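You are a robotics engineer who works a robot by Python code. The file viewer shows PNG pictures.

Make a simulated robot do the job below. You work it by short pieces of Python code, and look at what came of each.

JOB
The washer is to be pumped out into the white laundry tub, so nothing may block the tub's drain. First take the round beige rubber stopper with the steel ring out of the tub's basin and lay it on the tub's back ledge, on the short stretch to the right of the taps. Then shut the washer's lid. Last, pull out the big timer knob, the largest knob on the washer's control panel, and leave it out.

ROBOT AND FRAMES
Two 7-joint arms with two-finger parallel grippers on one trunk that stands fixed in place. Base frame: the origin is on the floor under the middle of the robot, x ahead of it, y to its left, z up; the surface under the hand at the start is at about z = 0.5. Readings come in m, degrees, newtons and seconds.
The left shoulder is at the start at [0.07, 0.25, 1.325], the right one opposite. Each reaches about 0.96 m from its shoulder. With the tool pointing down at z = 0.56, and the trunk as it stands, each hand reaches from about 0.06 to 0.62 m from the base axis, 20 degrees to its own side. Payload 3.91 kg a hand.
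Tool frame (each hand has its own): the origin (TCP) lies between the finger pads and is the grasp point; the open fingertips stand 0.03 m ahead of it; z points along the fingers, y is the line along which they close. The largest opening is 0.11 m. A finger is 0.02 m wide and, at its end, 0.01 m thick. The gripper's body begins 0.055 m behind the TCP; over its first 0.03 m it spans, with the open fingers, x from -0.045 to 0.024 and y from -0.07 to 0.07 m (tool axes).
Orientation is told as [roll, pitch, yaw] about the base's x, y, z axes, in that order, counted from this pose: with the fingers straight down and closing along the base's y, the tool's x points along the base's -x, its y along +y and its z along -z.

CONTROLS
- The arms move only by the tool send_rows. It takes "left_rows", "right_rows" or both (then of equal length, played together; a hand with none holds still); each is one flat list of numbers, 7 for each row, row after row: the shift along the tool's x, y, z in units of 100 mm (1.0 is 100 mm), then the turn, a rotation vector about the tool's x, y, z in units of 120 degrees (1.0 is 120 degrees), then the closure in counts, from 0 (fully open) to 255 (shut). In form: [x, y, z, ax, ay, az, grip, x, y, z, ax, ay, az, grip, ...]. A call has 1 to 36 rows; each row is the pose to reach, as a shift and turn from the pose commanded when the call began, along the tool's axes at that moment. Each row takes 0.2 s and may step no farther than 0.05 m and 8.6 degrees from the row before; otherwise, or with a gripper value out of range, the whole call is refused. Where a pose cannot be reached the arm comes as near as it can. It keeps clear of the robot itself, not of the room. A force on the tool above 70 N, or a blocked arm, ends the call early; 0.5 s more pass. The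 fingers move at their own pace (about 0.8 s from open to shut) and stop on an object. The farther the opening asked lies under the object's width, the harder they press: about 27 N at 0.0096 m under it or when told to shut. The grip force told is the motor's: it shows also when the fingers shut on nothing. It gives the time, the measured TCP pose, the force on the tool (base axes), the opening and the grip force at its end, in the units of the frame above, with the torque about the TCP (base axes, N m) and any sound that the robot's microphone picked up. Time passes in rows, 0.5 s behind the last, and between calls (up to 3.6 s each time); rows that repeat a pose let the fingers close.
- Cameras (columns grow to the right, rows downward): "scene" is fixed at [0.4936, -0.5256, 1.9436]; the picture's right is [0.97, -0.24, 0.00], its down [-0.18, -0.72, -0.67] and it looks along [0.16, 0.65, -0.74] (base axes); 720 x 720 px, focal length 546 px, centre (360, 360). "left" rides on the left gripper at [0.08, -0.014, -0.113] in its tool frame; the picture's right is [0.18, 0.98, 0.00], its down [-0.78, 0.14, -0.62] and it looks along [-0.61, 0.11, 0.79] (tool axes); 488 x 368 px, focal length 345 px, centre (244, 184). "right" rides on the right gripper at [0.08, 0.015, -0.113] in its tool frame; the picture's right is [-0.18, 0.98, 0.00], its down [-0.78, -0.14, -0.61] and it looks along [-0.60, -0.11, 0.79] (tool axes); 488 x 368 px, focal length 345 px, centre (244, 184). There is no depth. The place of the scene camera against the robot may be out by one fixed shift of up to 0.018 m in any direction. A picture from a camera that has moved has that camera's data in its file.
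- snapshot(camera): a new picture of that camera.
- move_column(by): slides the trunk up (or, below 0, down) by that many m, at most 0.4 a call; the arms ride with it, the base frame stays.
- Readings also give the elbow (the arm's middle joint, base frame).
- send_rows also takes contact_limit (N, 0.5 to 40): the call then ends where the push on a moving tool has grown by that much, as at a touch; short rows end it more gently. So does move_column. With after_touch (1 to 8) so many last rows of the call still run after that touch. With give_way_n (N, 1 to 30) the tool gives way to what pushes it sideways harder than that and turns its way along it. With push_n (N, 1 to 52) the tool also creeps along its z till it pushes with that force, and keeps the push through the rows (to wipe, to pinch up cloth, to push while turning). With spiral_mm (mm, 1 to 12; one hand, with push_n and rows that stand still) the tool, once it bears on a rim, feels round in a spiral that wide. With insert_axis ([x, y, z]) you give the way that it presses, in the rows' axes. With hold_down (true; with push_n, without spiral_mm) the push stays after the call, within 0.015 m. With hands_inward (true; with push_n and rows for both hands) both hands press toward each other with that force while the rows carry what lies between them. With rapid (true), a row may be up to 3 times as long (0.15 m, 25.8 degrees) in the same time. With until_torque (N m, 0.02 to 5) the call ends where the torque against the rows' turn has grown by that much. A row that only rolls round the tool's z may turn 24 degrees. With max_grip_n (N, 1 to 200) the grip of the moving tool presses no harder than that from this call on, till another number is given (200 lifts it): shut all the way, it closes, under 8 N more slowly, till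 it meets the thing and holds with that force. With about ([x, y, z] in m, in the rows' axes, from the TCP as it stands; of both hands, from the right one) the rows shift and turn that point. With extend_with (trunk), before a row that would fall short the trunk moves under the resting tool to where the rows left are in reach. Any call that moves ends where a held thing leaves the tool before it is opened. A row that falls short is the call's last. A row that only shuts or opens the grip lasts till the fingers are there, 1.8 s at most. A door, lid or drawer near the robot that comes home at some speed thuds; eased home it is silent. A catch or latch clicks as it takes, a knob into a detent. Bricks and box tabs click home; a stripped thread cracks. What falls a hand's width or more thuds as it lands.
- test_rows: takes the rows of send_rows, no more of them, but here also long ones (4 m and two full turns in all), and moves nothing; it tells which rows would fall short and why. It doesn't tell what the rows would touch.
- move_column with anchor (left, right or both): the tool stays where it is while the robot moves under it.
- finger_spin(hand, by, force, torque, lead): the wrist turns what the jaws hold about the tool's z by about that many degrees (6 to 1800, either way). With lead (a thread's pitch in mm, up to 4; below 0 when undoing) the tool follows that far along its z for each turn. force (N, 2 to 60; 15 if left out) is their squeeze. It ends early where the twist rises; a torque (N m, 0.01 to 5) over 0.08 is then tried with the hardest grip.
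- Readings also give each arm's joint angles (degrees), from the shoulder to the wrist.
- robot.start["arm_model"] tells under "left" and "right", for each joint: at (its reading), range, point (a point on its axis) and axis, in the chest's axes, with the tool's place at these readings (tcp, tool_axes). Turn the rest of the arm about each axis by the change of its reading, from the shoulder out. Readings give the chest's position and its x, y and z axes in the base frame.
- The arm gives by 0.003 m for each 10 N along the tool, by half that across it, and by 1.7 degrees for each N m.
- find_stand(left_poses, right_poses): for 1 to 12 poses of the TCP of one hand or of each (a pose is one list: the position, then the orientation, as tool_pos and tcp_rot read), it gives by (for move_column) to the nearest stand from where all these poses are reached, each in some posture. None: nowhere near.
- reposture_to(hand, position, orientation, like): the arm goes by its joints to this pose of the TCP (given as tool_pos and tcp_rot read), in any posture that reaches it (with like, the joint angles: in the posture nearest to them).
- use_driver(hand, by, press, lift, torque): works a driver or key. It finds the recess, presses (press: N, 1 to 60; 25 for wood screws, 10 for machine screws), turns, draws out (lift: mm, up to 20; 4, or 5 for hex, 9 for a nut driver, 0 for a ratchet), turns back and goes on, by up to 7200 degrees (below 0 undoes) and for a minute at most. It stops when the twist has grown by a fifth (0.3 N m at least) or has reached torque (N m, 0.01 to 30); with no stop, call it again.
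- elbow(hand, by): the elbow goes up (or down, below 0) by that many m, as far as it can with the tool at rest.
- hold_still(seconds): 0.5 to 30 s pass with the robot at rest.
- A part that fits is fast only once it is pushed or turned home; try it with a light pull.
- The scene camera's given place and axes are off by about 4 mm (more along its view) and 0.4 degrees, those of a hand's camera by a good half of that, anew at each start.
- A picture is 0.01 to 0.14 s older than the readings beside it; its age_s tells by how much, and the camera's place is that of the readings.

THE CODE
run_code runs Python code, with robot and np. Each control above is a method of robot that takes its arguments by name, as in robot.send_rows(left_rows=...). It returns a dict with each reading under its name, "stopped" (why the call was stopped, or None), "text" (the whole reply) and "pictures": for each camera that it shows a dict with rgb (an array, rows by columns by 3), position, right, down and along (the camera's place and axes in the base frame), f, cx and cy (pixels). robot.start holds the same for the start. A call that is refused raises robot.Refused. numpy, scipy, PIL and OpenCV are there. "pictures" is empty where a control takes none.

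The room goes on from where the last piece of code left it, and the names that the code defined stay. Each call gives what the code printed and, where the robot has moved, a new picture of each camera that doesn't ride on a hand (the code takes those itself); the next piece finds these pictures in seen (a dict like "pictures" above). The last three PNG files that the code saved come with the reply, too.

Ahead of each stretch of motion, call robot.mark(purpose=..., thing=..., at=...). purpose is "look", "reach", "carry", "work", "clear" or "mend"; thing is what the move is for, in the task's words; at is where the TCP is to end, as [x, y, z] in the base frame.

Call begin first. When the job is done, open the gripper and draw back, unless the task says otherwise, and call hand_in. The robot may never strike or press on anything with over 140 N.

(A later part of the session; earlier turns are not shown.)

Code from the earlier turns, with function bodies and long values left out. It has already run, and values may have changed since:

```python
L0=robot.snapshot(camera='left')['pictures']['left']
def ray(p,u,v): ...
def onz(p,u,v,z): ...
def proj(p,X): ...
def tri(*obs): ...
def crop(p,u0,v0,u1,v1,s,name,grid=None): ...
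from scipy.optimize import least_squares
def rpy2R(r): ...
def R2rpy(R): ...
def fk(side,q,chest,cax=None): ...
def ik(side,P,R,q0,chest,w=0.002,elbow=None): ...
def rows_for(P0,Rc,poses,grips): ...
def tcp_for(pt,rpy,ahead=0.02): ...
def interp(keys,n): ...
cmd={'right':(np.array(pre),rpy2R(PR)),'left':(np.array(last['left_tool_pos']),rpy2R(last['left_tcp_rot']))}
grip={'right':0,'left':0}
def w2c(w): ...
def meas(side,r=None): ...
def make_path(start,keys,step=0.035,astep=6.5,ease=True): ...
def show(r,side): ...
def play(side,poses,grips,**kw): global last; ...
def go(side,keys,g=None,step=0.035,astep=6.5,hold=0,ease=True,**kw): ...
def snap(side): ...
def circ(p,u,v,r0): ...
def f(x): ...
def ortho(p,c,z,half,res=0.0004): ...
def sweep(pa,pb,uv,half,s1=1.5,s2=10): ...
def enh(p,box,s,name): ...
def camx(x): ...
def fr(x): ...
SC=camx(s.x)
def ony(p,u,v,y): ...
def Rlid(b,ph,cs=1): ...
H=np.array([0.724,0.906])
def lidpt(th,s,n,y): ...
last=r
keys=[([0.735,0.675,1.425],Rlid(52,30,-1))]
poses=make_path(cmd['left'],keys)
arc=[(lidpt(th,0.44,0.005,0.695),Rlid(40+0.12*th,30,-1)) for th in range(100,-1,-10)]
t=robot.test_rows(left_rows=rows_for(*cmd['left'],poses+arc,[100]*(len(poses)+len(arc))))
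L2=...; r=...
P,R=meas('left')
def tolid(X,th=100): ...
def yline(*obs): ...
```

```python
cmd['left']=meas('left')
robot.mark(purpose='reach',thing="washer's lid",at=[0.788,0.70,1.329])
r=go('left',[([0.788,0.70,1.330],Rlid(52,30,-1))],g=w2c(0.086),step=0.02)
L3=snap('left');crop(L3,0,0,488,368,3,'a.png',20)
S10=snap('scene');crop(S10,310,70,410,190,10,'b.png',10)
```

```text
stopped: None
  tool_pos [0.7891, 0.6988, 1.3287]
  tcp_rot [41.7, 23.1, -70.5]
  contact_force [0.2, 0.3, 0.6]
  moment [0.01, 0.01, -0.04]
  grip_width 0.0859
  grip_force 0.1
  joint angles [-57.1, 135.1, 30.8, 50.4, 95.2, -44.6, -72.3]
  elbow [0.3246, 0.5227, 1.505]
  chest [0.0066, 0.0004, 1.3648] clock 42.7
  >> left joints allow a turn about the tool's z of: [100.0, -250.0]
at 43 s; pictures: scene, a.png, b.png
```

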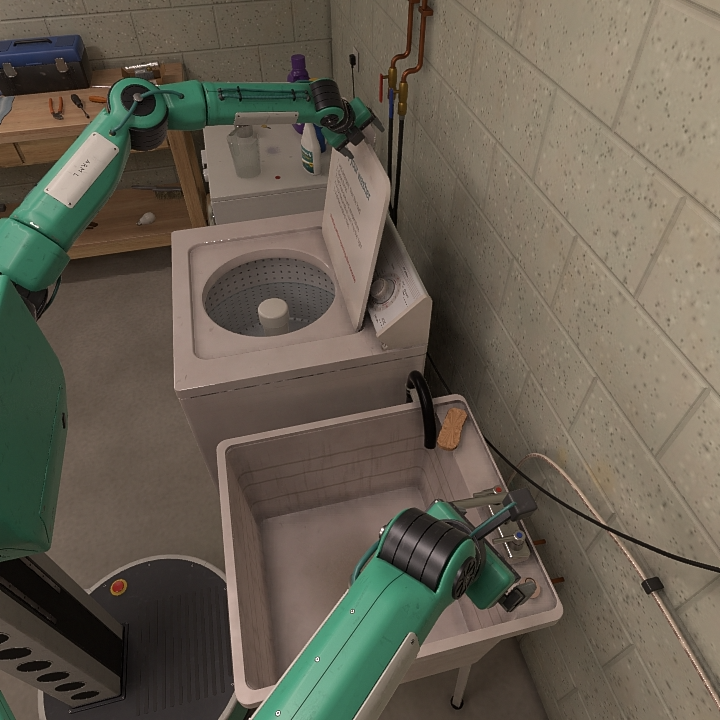

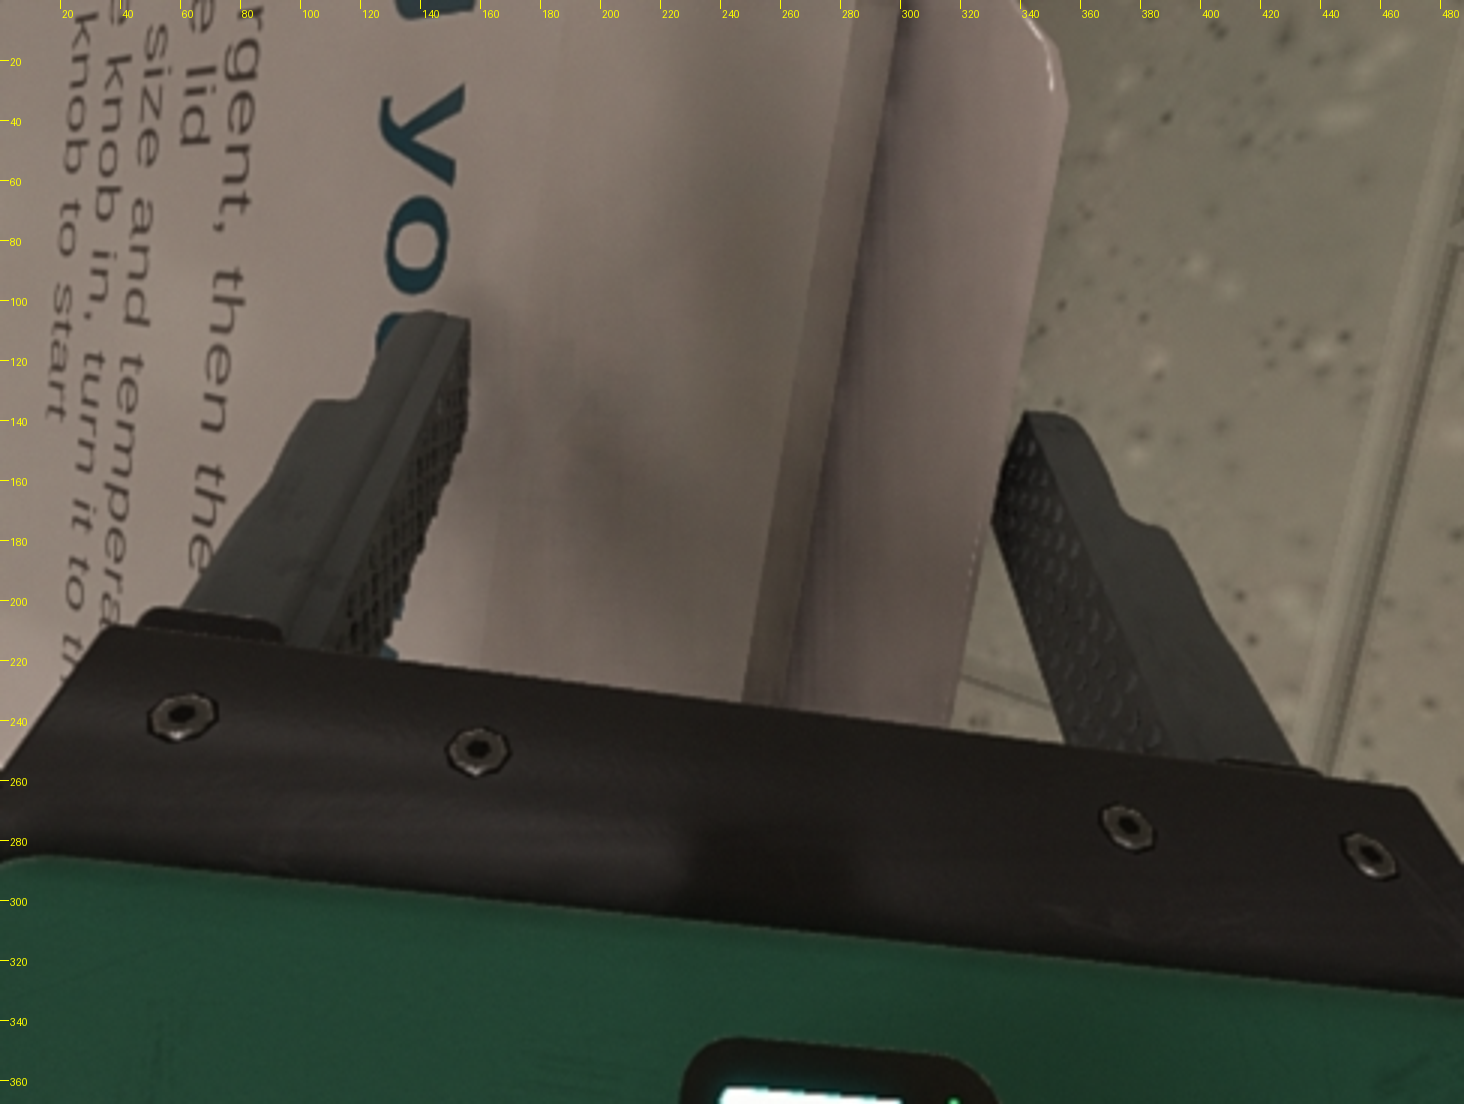

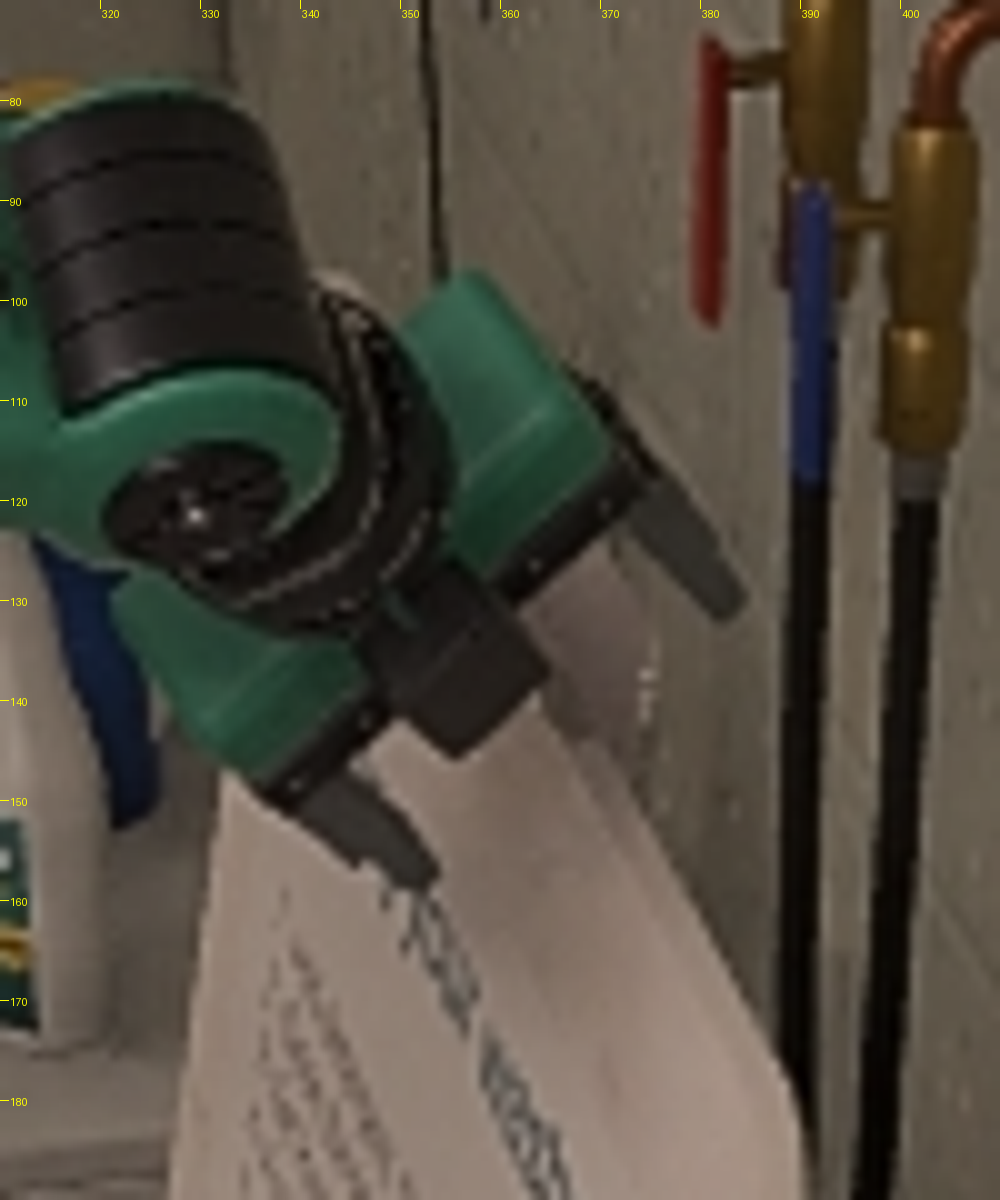

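```python
P,R=meas('left')
# left camera shift from the fingertips
tips=[([0.009,-0.043,0.03],(156.5,106)),([0.009,0.043,0.03],(341.5,137)),([-0.009,0.043,0.03],(329.5,171))]
def fc(x):
    c=dict(L3);c['position']=L3['position']+R@x
    return np.concatenate([proj(c,P+R@np.array(t))-uv for t,uv in tips]+[x/0.004])
dL=least_squares(fc,np.zeros(3)).x;print(dL,fc(dL))
def corr(p,R): 
    c=dict(p);c['position']=p['position']+R@dL;return c
L2c,L3c=corr(L2,R),corr(L3,R)
for n,o in dict(tipL=((L2c,276,39),(L3c,356,35)),ytail=((L2c,142,38),(L3c,127,33)),o=((L2c,149,71),(L3c,139,81.5)),ytop=((L2c,160,34.5),(L3c,154.5,28))).items():
    X,e=tri(*o);print(n,X,e,tolid(X))
for n,o in dict(tip=((L2c,267,100),(L3c,343.5,100)),tip2=((L2c,257.5,155),(L3c,317,230)),under=((L2c,222.5,110),(L3c,258,155)),top=((L2c,232.5,110),(L3c,274,155))).items():
    X=yline(*o);print(n,X,tolid(X))
for c in ([-0.009,0.043,0.03],[-0.009,-0.043,0.03]): print(proj(SC,P+R@c),tolid(P+R@c))
```

```text
[ 0.0002 -0.003   0.0029] [-0.5109  1.403   0.5427  0.7056 -0.0907 -2.4186  0.0589 -0.7494  0.7213]
tipL [0.8159 0.76   1.3478] [0.0007, 0.0007] [0.451  0.0138 0.76  ]
ytail [0.7742 0.7595 1.2322] [0.0009, 0.0009] [ 0.33   -0.0072  0.7595]
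o [0.8055 0.7409 1.1889] [0.0009, 0.0009] [0.2928 0.0311 0.7409]
ytop [0.7742 0.7589 1.2629] [0.0007, 0.0007] [ 0.3602 -0.0125  0.7589]
tip [0.8185 0.     1.3461] [0.4498 0.0166 0.    ]
tip2 [0.8178 0.     1.3459] [0.4495 0.016  0.    ]
under [0.7978 0.     1.3231] [0.4236 0.0002 0.    ]
top [0.8055 0.     1.3253] [0.4271 0.0074 0.    ]
[381.5533 131.614 ] [0.4389 0.0422 0.7061]
[354.3384 155.7005] [ 0.3752 -0.0157  0.7058]
at 43 s; pictures: none, as the robot has not moved
```

```python
poly=np.array([(0.2,-0.005),(0.426,-0.005),(0.427,0.006),(0.451,0.013),(0.451,0.016),(0.42,0.010),(0.2,0.007)])
dense=np.concatenate([np.linspace(a,b,200) for a,b in zip(poly[:-1],poly[1:])])
def lidpose(th,be,alip,gap=0.007):
    t=np.radians(th);b=np.radians(be)
    W=H+np.outer(dense[:,0],[-np.cos(t),np.sin(t)])+np.outer(dense[:,1],[np.sin(t),np.cos(t)])
    fa=np.array([np.cos(b),-np.sin(b)]);nb=np.array([np.sin(b),np.cos(b)])
    tip=lidpt(th,0.451,0.015,0)[[0,2]]
    a0=tip@fa-alip
    m=(W@fa-a0)<=0.0305
    lo,hi=(W[m]@nb).min(),(W[m]@nb).max()
    c=a0*fa+(lo+hi)/2*nb
    return np.array([c[0],0.70,c[1]]),Rlid(be,30,-1),hi-lo+2*gap
ths=[99.3,98,96.3,94.3,92.3,90.3,88.3,86,83.5]+list(np.linspace(80.5,21,19))+[18.3,16.2,15]
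poses=[];g=[]
for th in ths:
    P,R,w=lidpose(th,40+0.12*th,np.interp(th,[0,20,55,90,100],[-0.006,-0.011,-0.012,-0.001,0.002]))
    poses.append((P,R));g.append(w2c(w));print(round(th,1),P,round(w,4))
cmd['left']=meas('left')
t=robot.test_rows(left_rows=rows_for(*cmd['left'],poses,g));print(t['text'])
if 'every row' in t['text'] and np.linalg.norm(poses[0][0]-cmd['left'][0])<0.015:
    robot.mark(purpose='work',thing="washer's lid",at=[float(x) for x in poses[-1][0]])
    r=play('left',poses,g,max_grip_n=12)
    L4=snap('left');crop(L4,0,0,488,368,3,'a.png',20)
    S11=snap('scene');crop(S11,130,180,280,400,6,'b.png',10)
```

```text
99.3 [0.7871 0.7    1.3317] 0.075
98 [0.7779 0.7    1.3336] 0.0736
96.3 [0.7657 0.7    1.3357] 0.0721
94.3 [0.7514 0.7    1.3379] 0.0696
92.3 [0.7369 0.7    1.3393] 0.068
90.3 [0.7223 0.7    1.3402] 0.0663
88.3 [0.7076 0.7    1.3405] 0.0647
86 [0.6908 0.7    1.3401] 0.0629
83.5 [0.6724 0.7    1.3389] 0.061
80.5 [0.6507 0.7    1.3365] 0.0582
77.2 [0.6267 0.7    1.3322] 0.056
73.9 [0.603  0.7    1.3264] 0.0537
70.6 [0.5796 0.7    1.3192] 0.0514
67.3 [0.5566 0.7    1.3105] 0.0495
64.0 [0.5342 0.7    1.3005] 0.0472
60.7 [0.5123 0.7    1.2891] 0.0452
57.4 [0.4912 0.7    1.2764] 0.0429
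54.1 [0.4707 0.7    1.2627] 0.0408
50.8 [0.4504 0.7    1.2484] 0.0384
47.4 [0.431  0.7    1.2328] 0.0363
44.1 [0.4124 0.7    1.216 ] 0.0345
40.8 [0.3947 0.7    1.198 ] 0.0332
37.5 [0.3781 0.7    1.1789] 0.0318
34.2 [0.363  0.7    1.1593] 0.0314
30.9 [0.3495 0.7    1.1392] 0.032
27.6 [0.3373 0.7    1.1183] 0.0326
24.3 [0.3265 0.7    1.0968] 0.0335
21.0 [0.3169 0.7    1.0746] 0.0341
18.3 [0.3098 0.7    1.0563] 0.0345
16.2 [0.3047 0.7    1.0419] 0.0348
15 [0.3021 0.7    1.0336] 0.0349
every row is in reach
stopped: None
  tool_pos [0.3009, 0.6997, 1.0301]
  tcp_rot [51.9, 19.5, -66.6]
  contact_force [-2.4, -0.2, -9.9]
  moment [-0.06, 0.17, -0.01]
  grip_width 0.0335
  grip_force 4.6
  joint angles [62.6, 113.8, -114.8, 118.2, -20.1, -37.0, 12.0]
  elbow [-0.0614, 0.6219, 1.427]
  chest [0.0027, 0.0026, 1.3658] clock 49.2
  >> left joints allow a turn about the tool's z of: [260.0, -250.0]
at 49 s; pictures: scene, a.png, b.png
```

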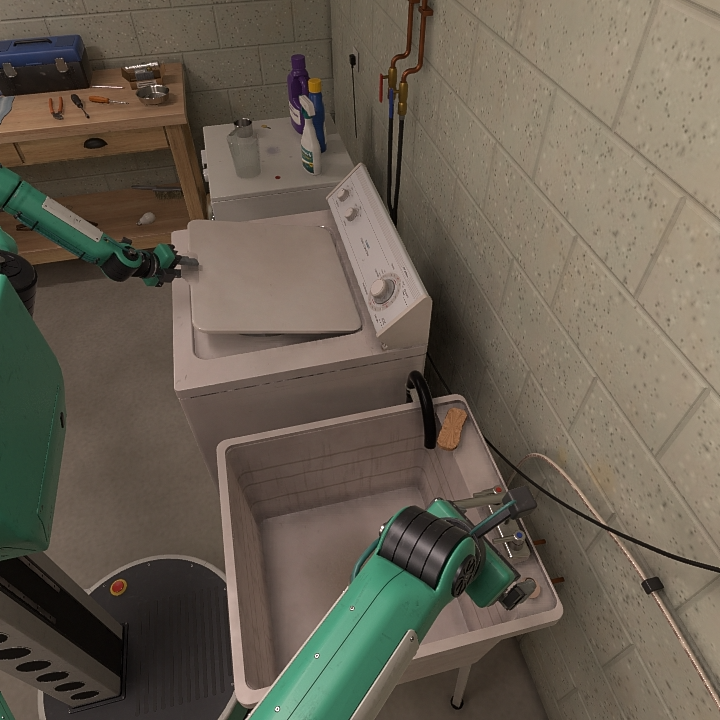

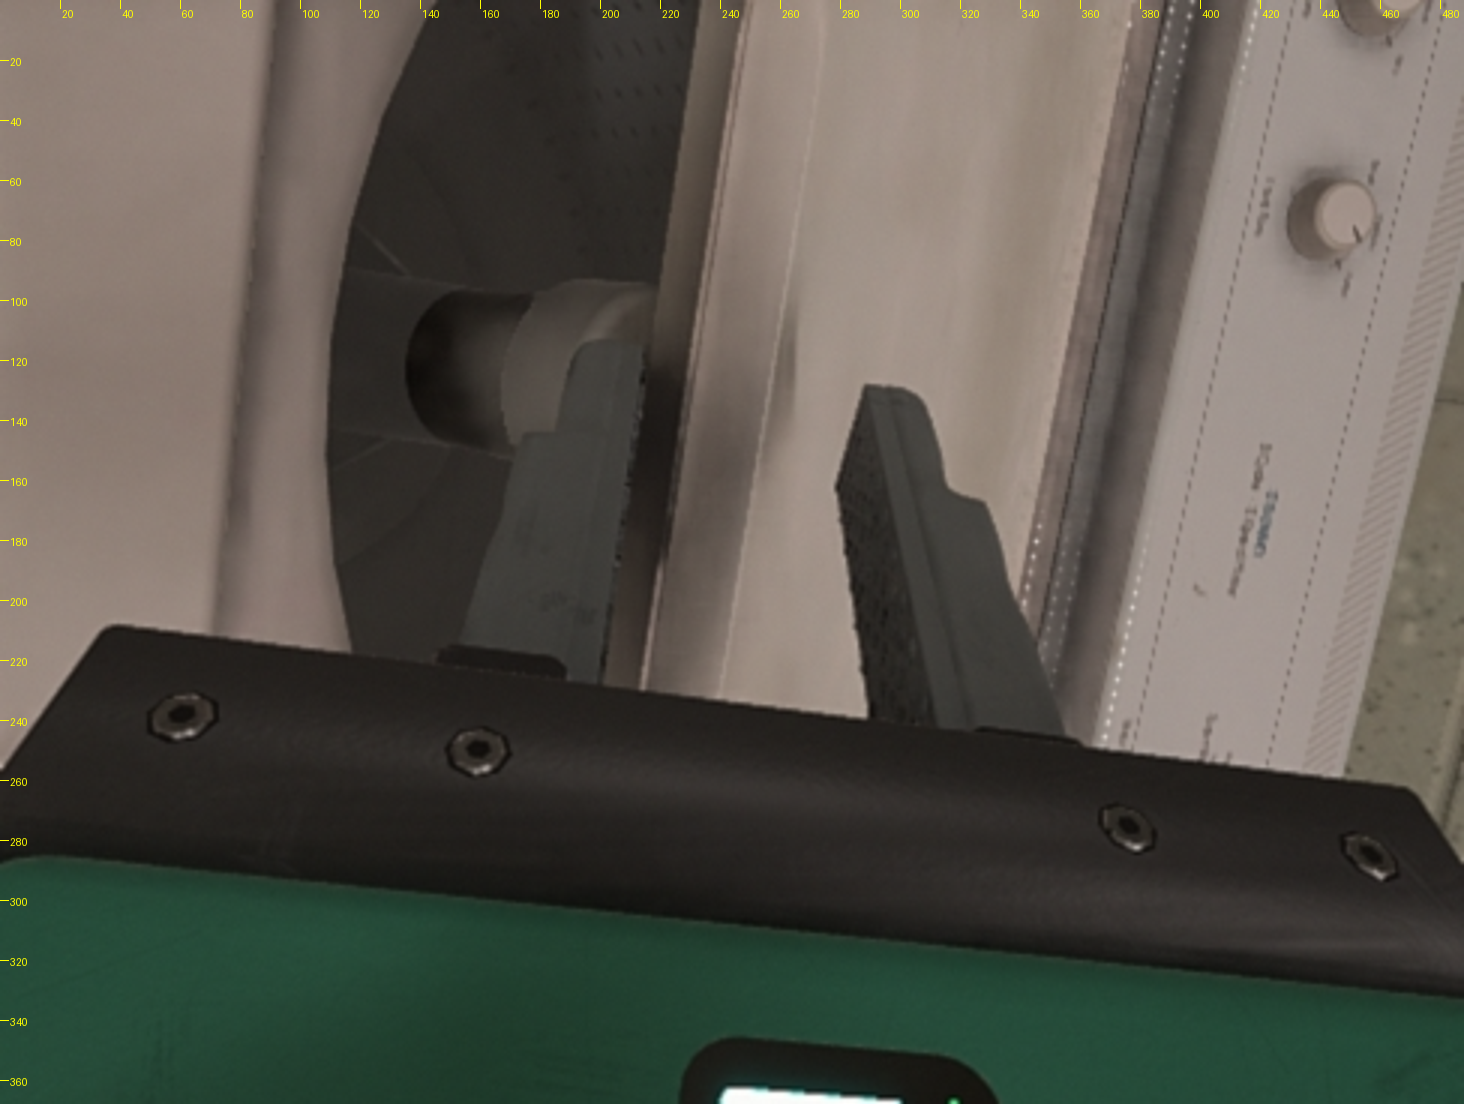

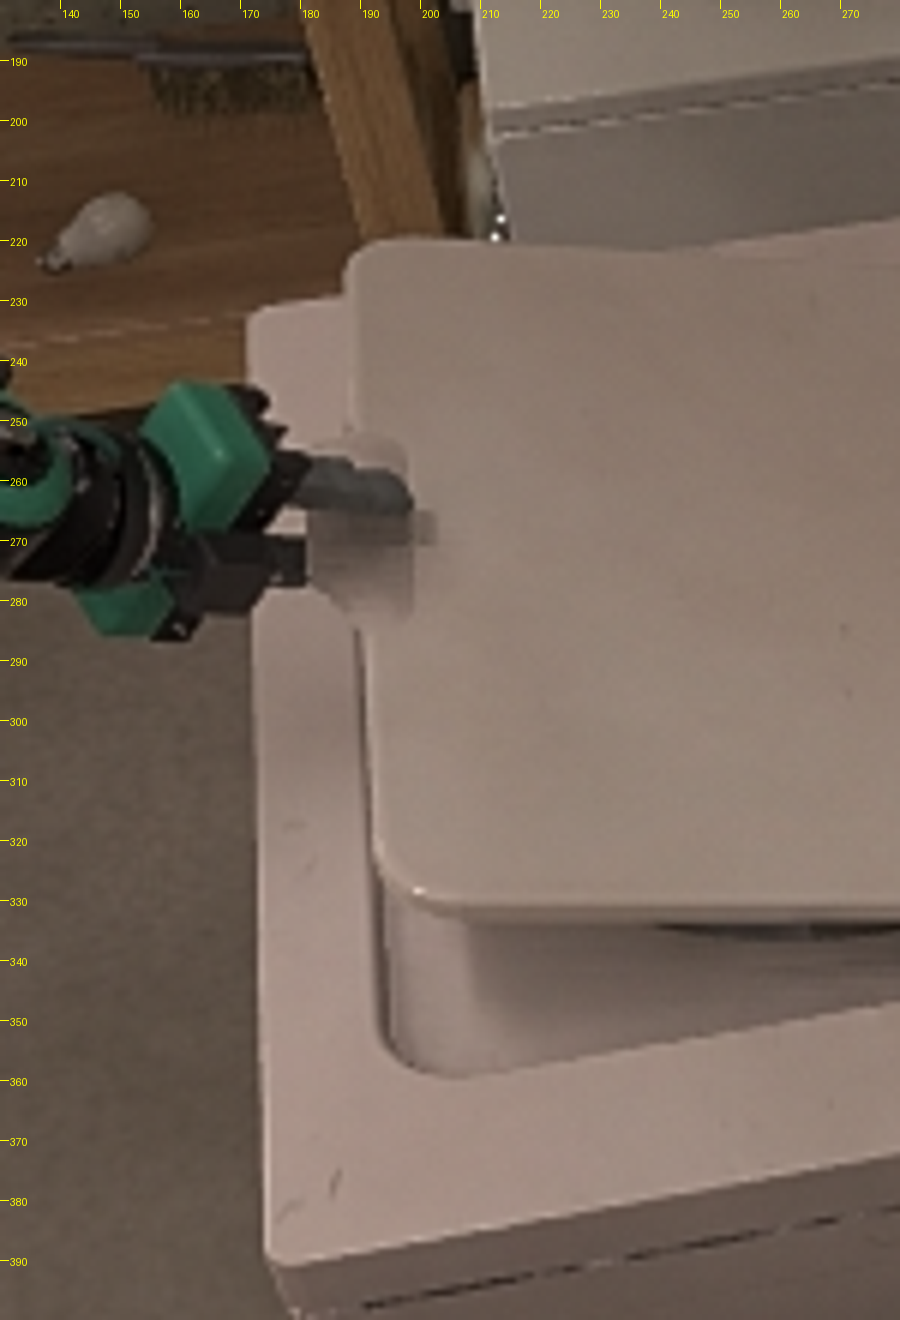

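```python
P,R=meas('left');L4c=corr(L4,R);w=last['left_grip_width']
print(R)
for c in ([0.009,w/2,0.03],[-0.009,w/2,0.03],[-0.009,w/2+0.008,0.03],[0.009,-w/2,0.03],[-0.009,-w/2,0.03],[-0.009,-w/2-0.01,0.03]): print(c,P+R@c,proj(SC,P+R@c),proj(L4c,P+R@c))
print('lip tip',yline((SC,181,272),(L4c,214,228)),yline((SC,181,272),(L4c,234,100)))
print('lid lower edge',yline((SC,190.5,300),(L4c,219,100)))
print('well front',yline((SC,193,345),(L4c,82,100)),onz(L4c,82,100,0.912),onz(L4c,90,10,0.912))
print('lid edge',[ony(SC,u,v,0.471) for u,v in [(205,331),(205,334),(270,331.3),(270,334),(350,330)]])
print(tri((SC,181.5,278),(L4c,214,228))[0],ony(SC,181.5,278,0.665))
print('knob small',tri((SC,349,212.5),(L4c,448.5,71.5)))
crop(S11,160,240,215,295,18,'a.png',5)
crop(S11,320,160,440,360,6,'b.png',10)
```

```text
[[-0.3744  0.6706  0.6404]
 [ 0.8651  0.004   0.5016]
 [ 0.3338  0.7418 -0.5816]]
[0.009, 0.01675, 0.03] [0.328  0.7226 1.0281] [192.8819 260.3883] [287.2278 125.6819]
[-0.009, 0.01675, 0.03] [0.3347 0.707  1.0221] [196.2074 265.3208] [277.8178 158.0716]
[-0.009, 0.02475, 0.03] [0.3401 0.7071 1.028 ] [197.7463 263.249 ] [293.708  160.4924]
[0.009, -0.01675, 0.03] [0.3055 0.7225 1.0032] [186.5709 268.9795] [214.1769 113.7321]
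[-0.009, -0.01675, 0.03] [0.3122 0.7069 0.9972] [189.8439 273.8882] [209.41   147.6501]
[-0.009, -0.026750000000000003, 0.03] [0.3055 0.7069 0.9898] [187.9691 276.4123] [188.3849 144.447 ]
lip tip [0.2943 0.     1.0223] [0.2943 0.     1.0225]
lid lower edge [0.3103 0.     1.0006]
well front [0.2935 0.     0.9126] [0.2939 0.7206 0.912 ] [0.2935 0.7697 0.912 ]
lid edge [array([0.3402, 0.471 , 1.0018]), array([0.3381, 0.471 , 0.9919]), array([0.4943, 0.471 , 0.9629]), array([0.4931, 0.471 , 0.9534]), array([0.7019, 0.471 , 0.9169])]
[0.2957 0.6733 1.0173] [0.2944 0.665  1.0203]
knob small (array([0.792 , 0.8602, 1.0166]), [0.0009, 0.0009])
at 49 s; pictures: a.png, b.png
```

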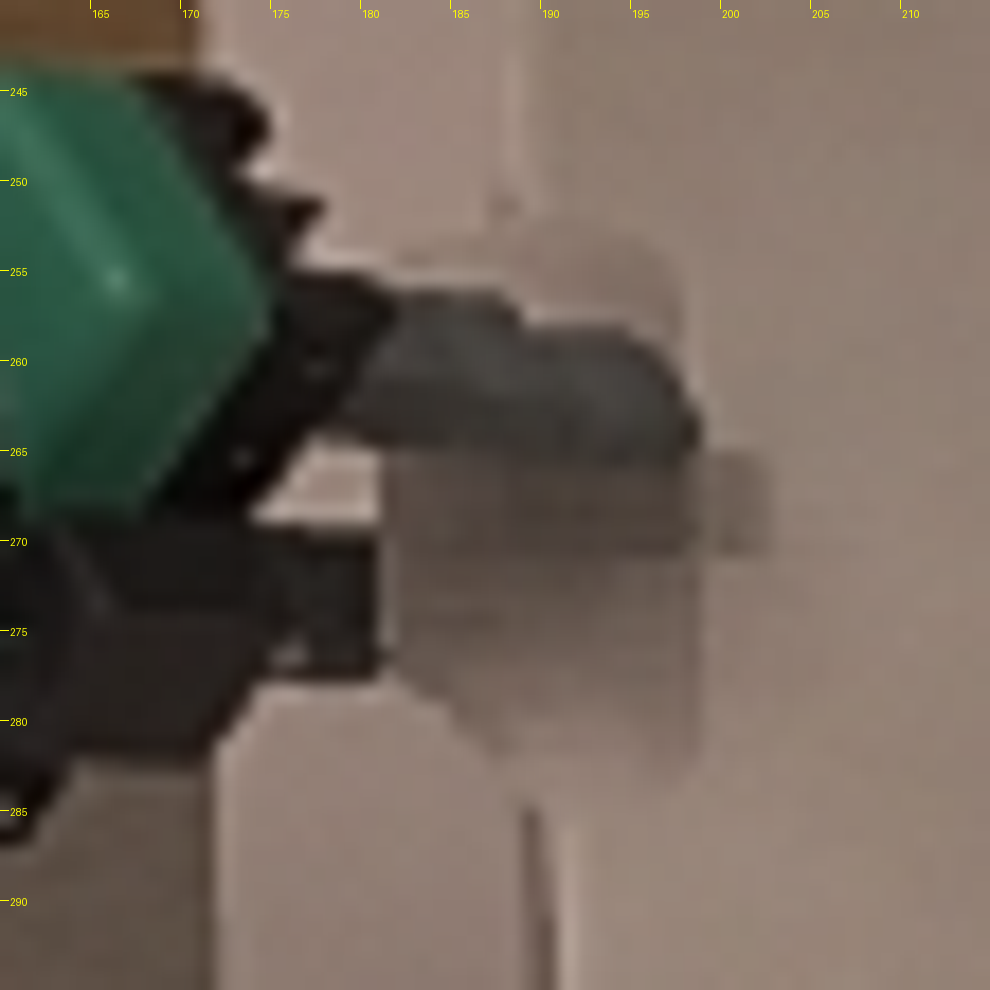

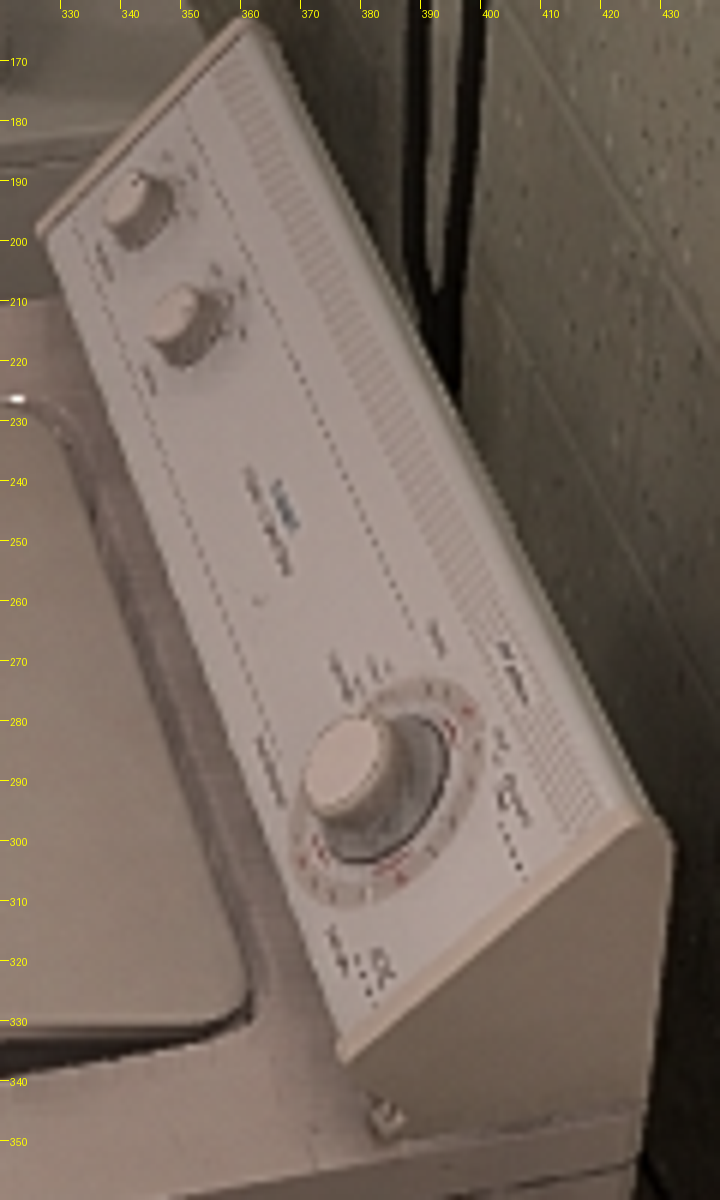

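```python
cmd['left']=meas('left')
def Fpose(x,z,be):
    R=Rlid(be,30,-1);return np.array([x,0.707,z])-R@np.array([-0.009,-0.01675,0.03]),R
way=[(0.3120,0.993,42.3),(0.3108,0.983,43),(0.3088,0.971,44),(0.3068,0.959,45.5),(0.3048,0.948,47),(0.3025,0.939,48.5),(0.3000,0.932,50),(0.2978,0.9275,51.5),(0.2958,0.9245,53),(0.2940,0.923,54.2),(0.2925,0.9222,55.2),(0.2915,0.922,56)]
poses=[Fpose(*w_) for w_ in way]
t=robot.test_rows(left_rows=rows_for(*cmd['left'],poses+[Fpose(0.265,0.92,62)],[grip['left']]*(len(poses)+1)));print(t['text'],poses[0][0]-cmd['left'][0])
if 'every row' in t['text']:
    robot.mark(purpose='work',thing="washer's lid",at=[float(x) for x in Fpose(0.265,0.92,62)[0]])
    r=play('left',poses,[grip['left']]*len(poses))
    L5=snap('left');crop(L5,0,0,488,368,3,'a.png',20)
    S12=snap('scene');crop(S12,130,220,280,400,7,'b.png',10)
    P,R=meas('left');w=last['left_grip_width'];print('F',P+R@[-0.009,-w/2,0.03],P+R@[-0.009,-w/2-0.01,0.03])
```

```text
every row is in reach [-0.0002  0.0001 -0.0042]
stopped: None
  tool_pos [0.2883, 0.6999, 0.9552]
  tcp_rot [38.2, 24.3, -72.0]
  contact_force [-4.8, -0.2, -8.9]
  moment [-0.04, -0.03, 0.03]
  grip_width 0.0362
  grip_force 4.3
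  joint angles [55.9, 104.8, -114.9, 112.3, -8.8, -38.8, 2.8]
  elbow [-0.0057, 0.6415, 1.4074]
  chest [0.0025, 0.0023, 1.3658] clock 52.1
  >> left joints allow a turn about the tool's z of: [190.0, -260.0]
F [0.2905 0.707  0.9198] [0.2823 0.707  0.9142]
at 52 s; pictures: scene, a.png, b.png
```

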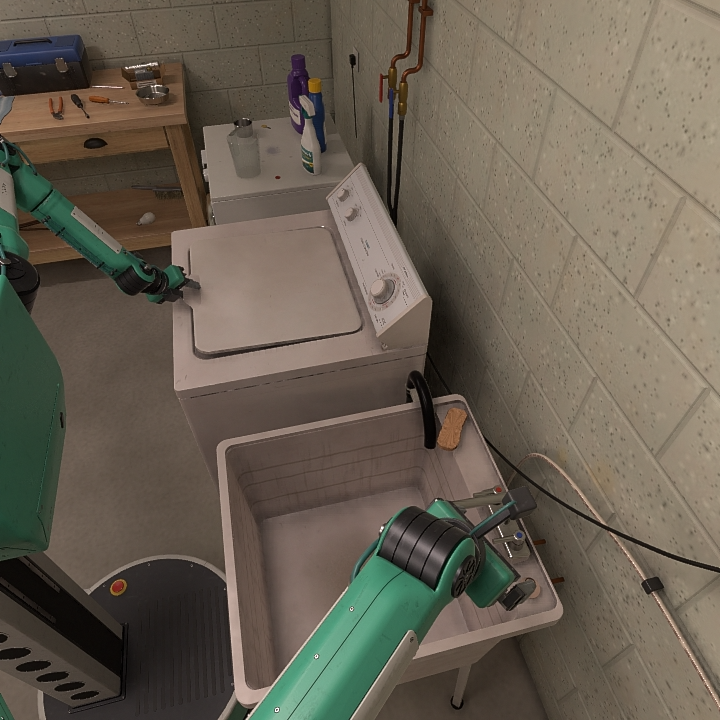

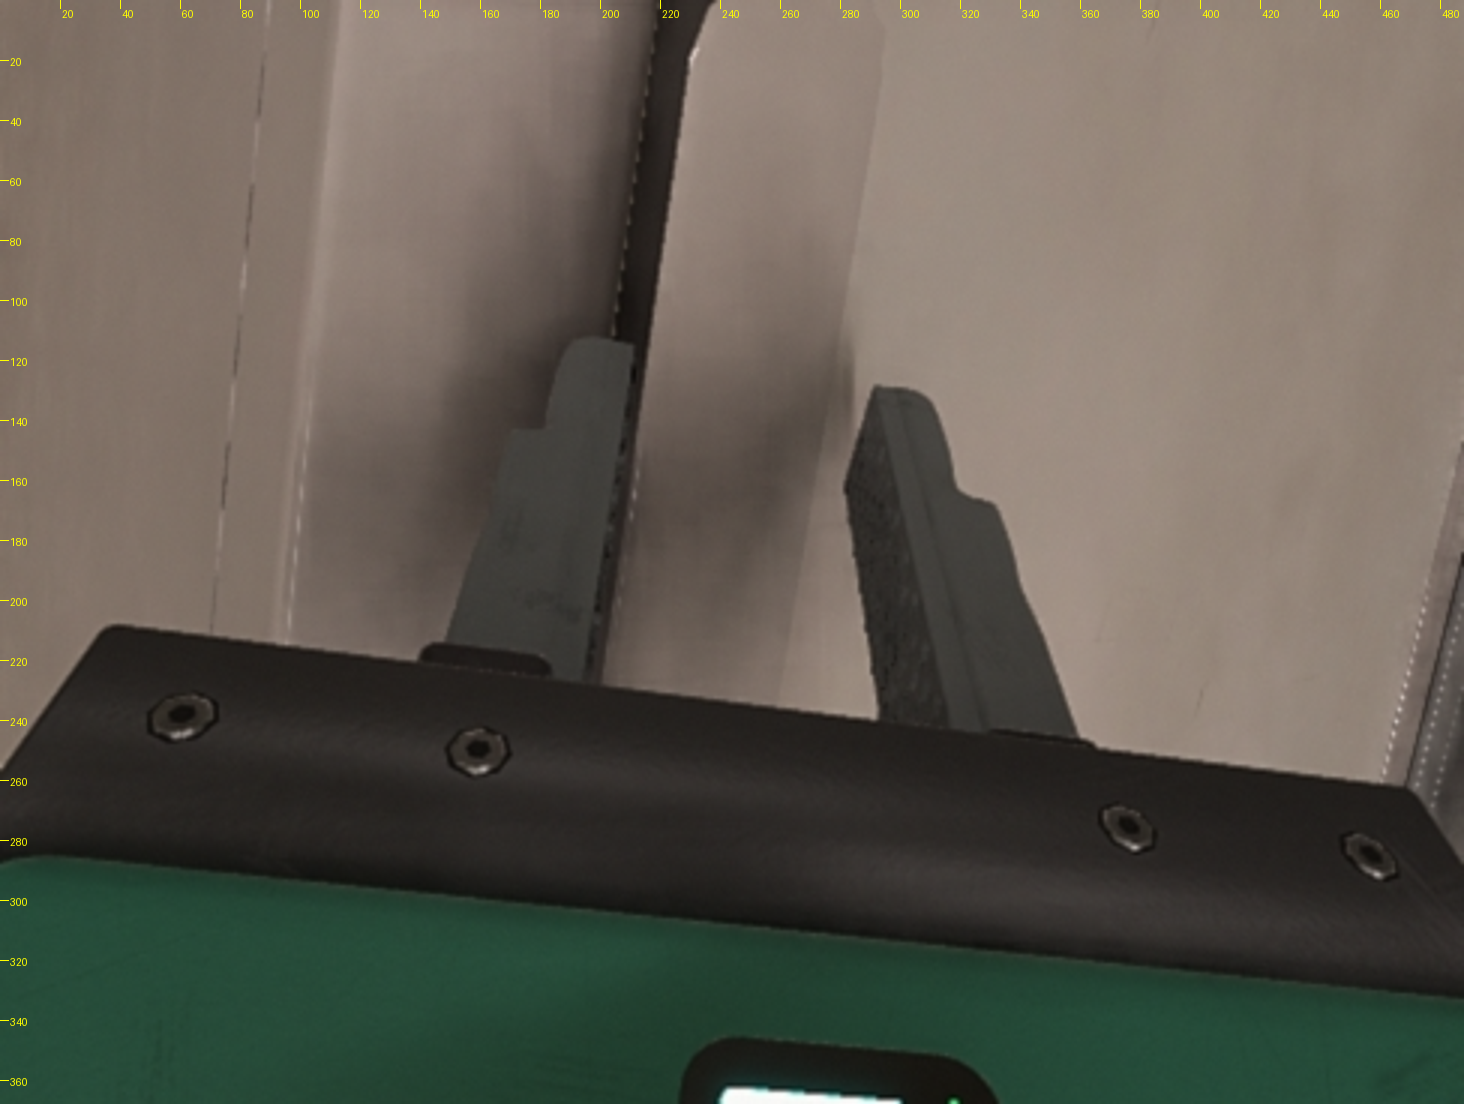

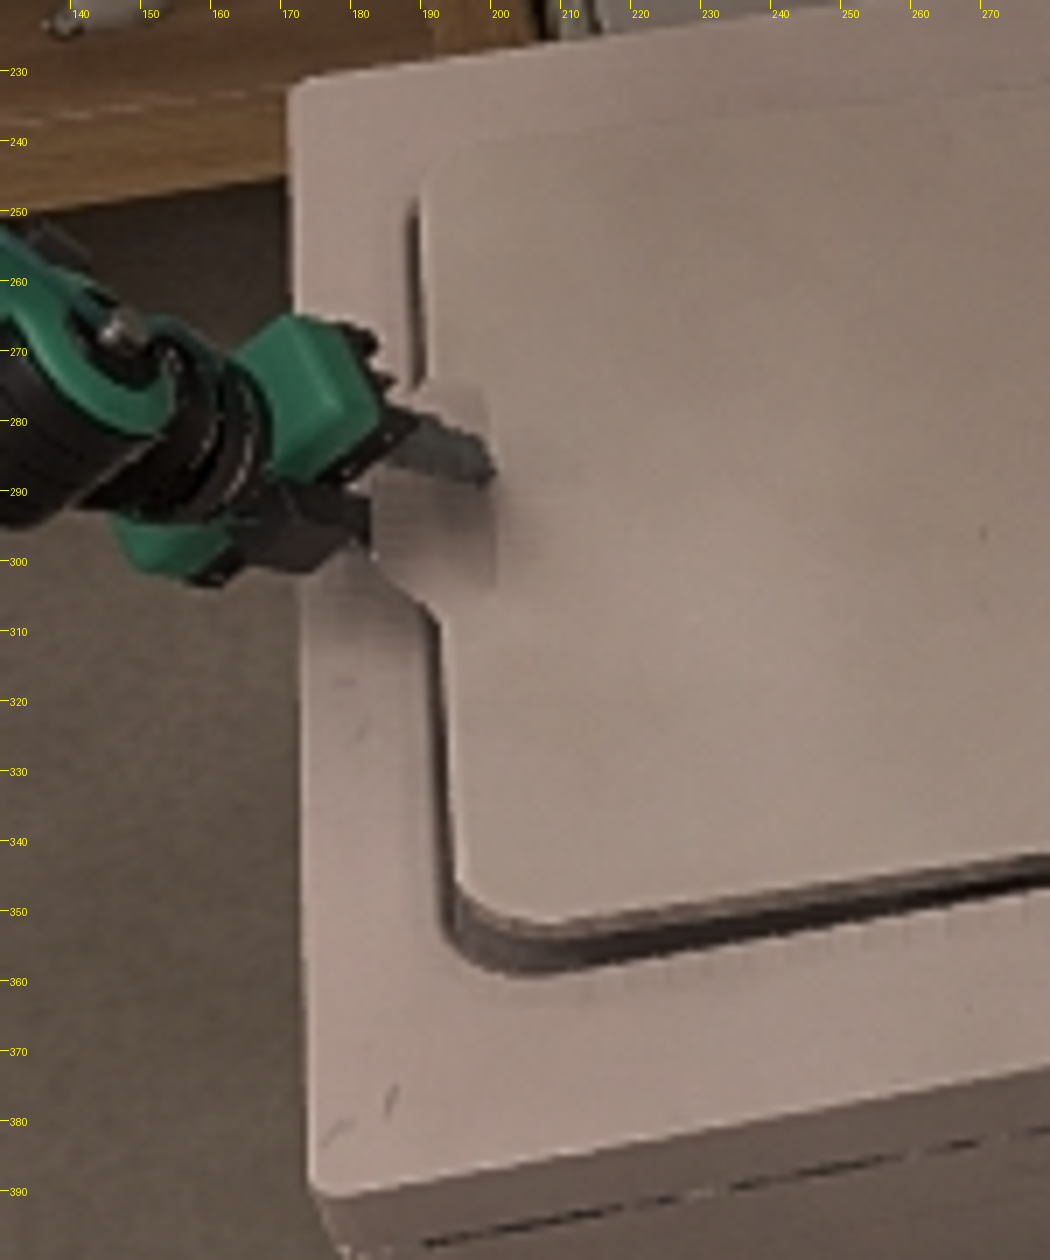

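```python
cmd['left']=meas('left')
def Fpose(x,z,be):
    R=Rlid(be,30,-1);return np.array([x,0.707,z])-R@np.array([-0.009,-0.0181,0.03]),R
xs=[0.289,0.2872,0.2854,0.2836,0.282,0.2805,0.279,0.2778,0.2766,0.2754,0.2742,0.273,0.2715,0.2695,0.267,0.264]
poses=[Fpose(x,0.9196,np.interp(x,[0.275,0.2905],[60,56])) for x in xs]
r=play('left',poses,[grip['left']]*len(poses))
L6=snap('left');crop(L6,0,0,488,368,3,'a.png',20)
S13=snap('scene');crop(S13,150,200,440,400,5,'b.png',10)
crop(S13,360,265,410,320,18,'c.png',5)
```

```text
stopped: None
  tool_pos [0.2664, 0.6993, 0.9595]
  tcp_rot [34.0, 25.7, -74.0]
  contact_force [0.1, 0.9, 0.0]
  moment [0.01, 0.01, -0.02]
  grip_width 0.0345
  grip_force 0.0
  joint angles [55.2, 106.8, -114.8, 113.7, -4.6, -38.5, -3.2]
  elbow [-0.0159, 0.6377, 1.4154]
  chest [0.0025, 0.0011, 1.3658] clock 55.7
  >> left joints allow a turn about the tool's z of: [240.0, -260.0]
  >> heard: thud
at 56 s; pictures: scene, a.png, b.png, c.png
```

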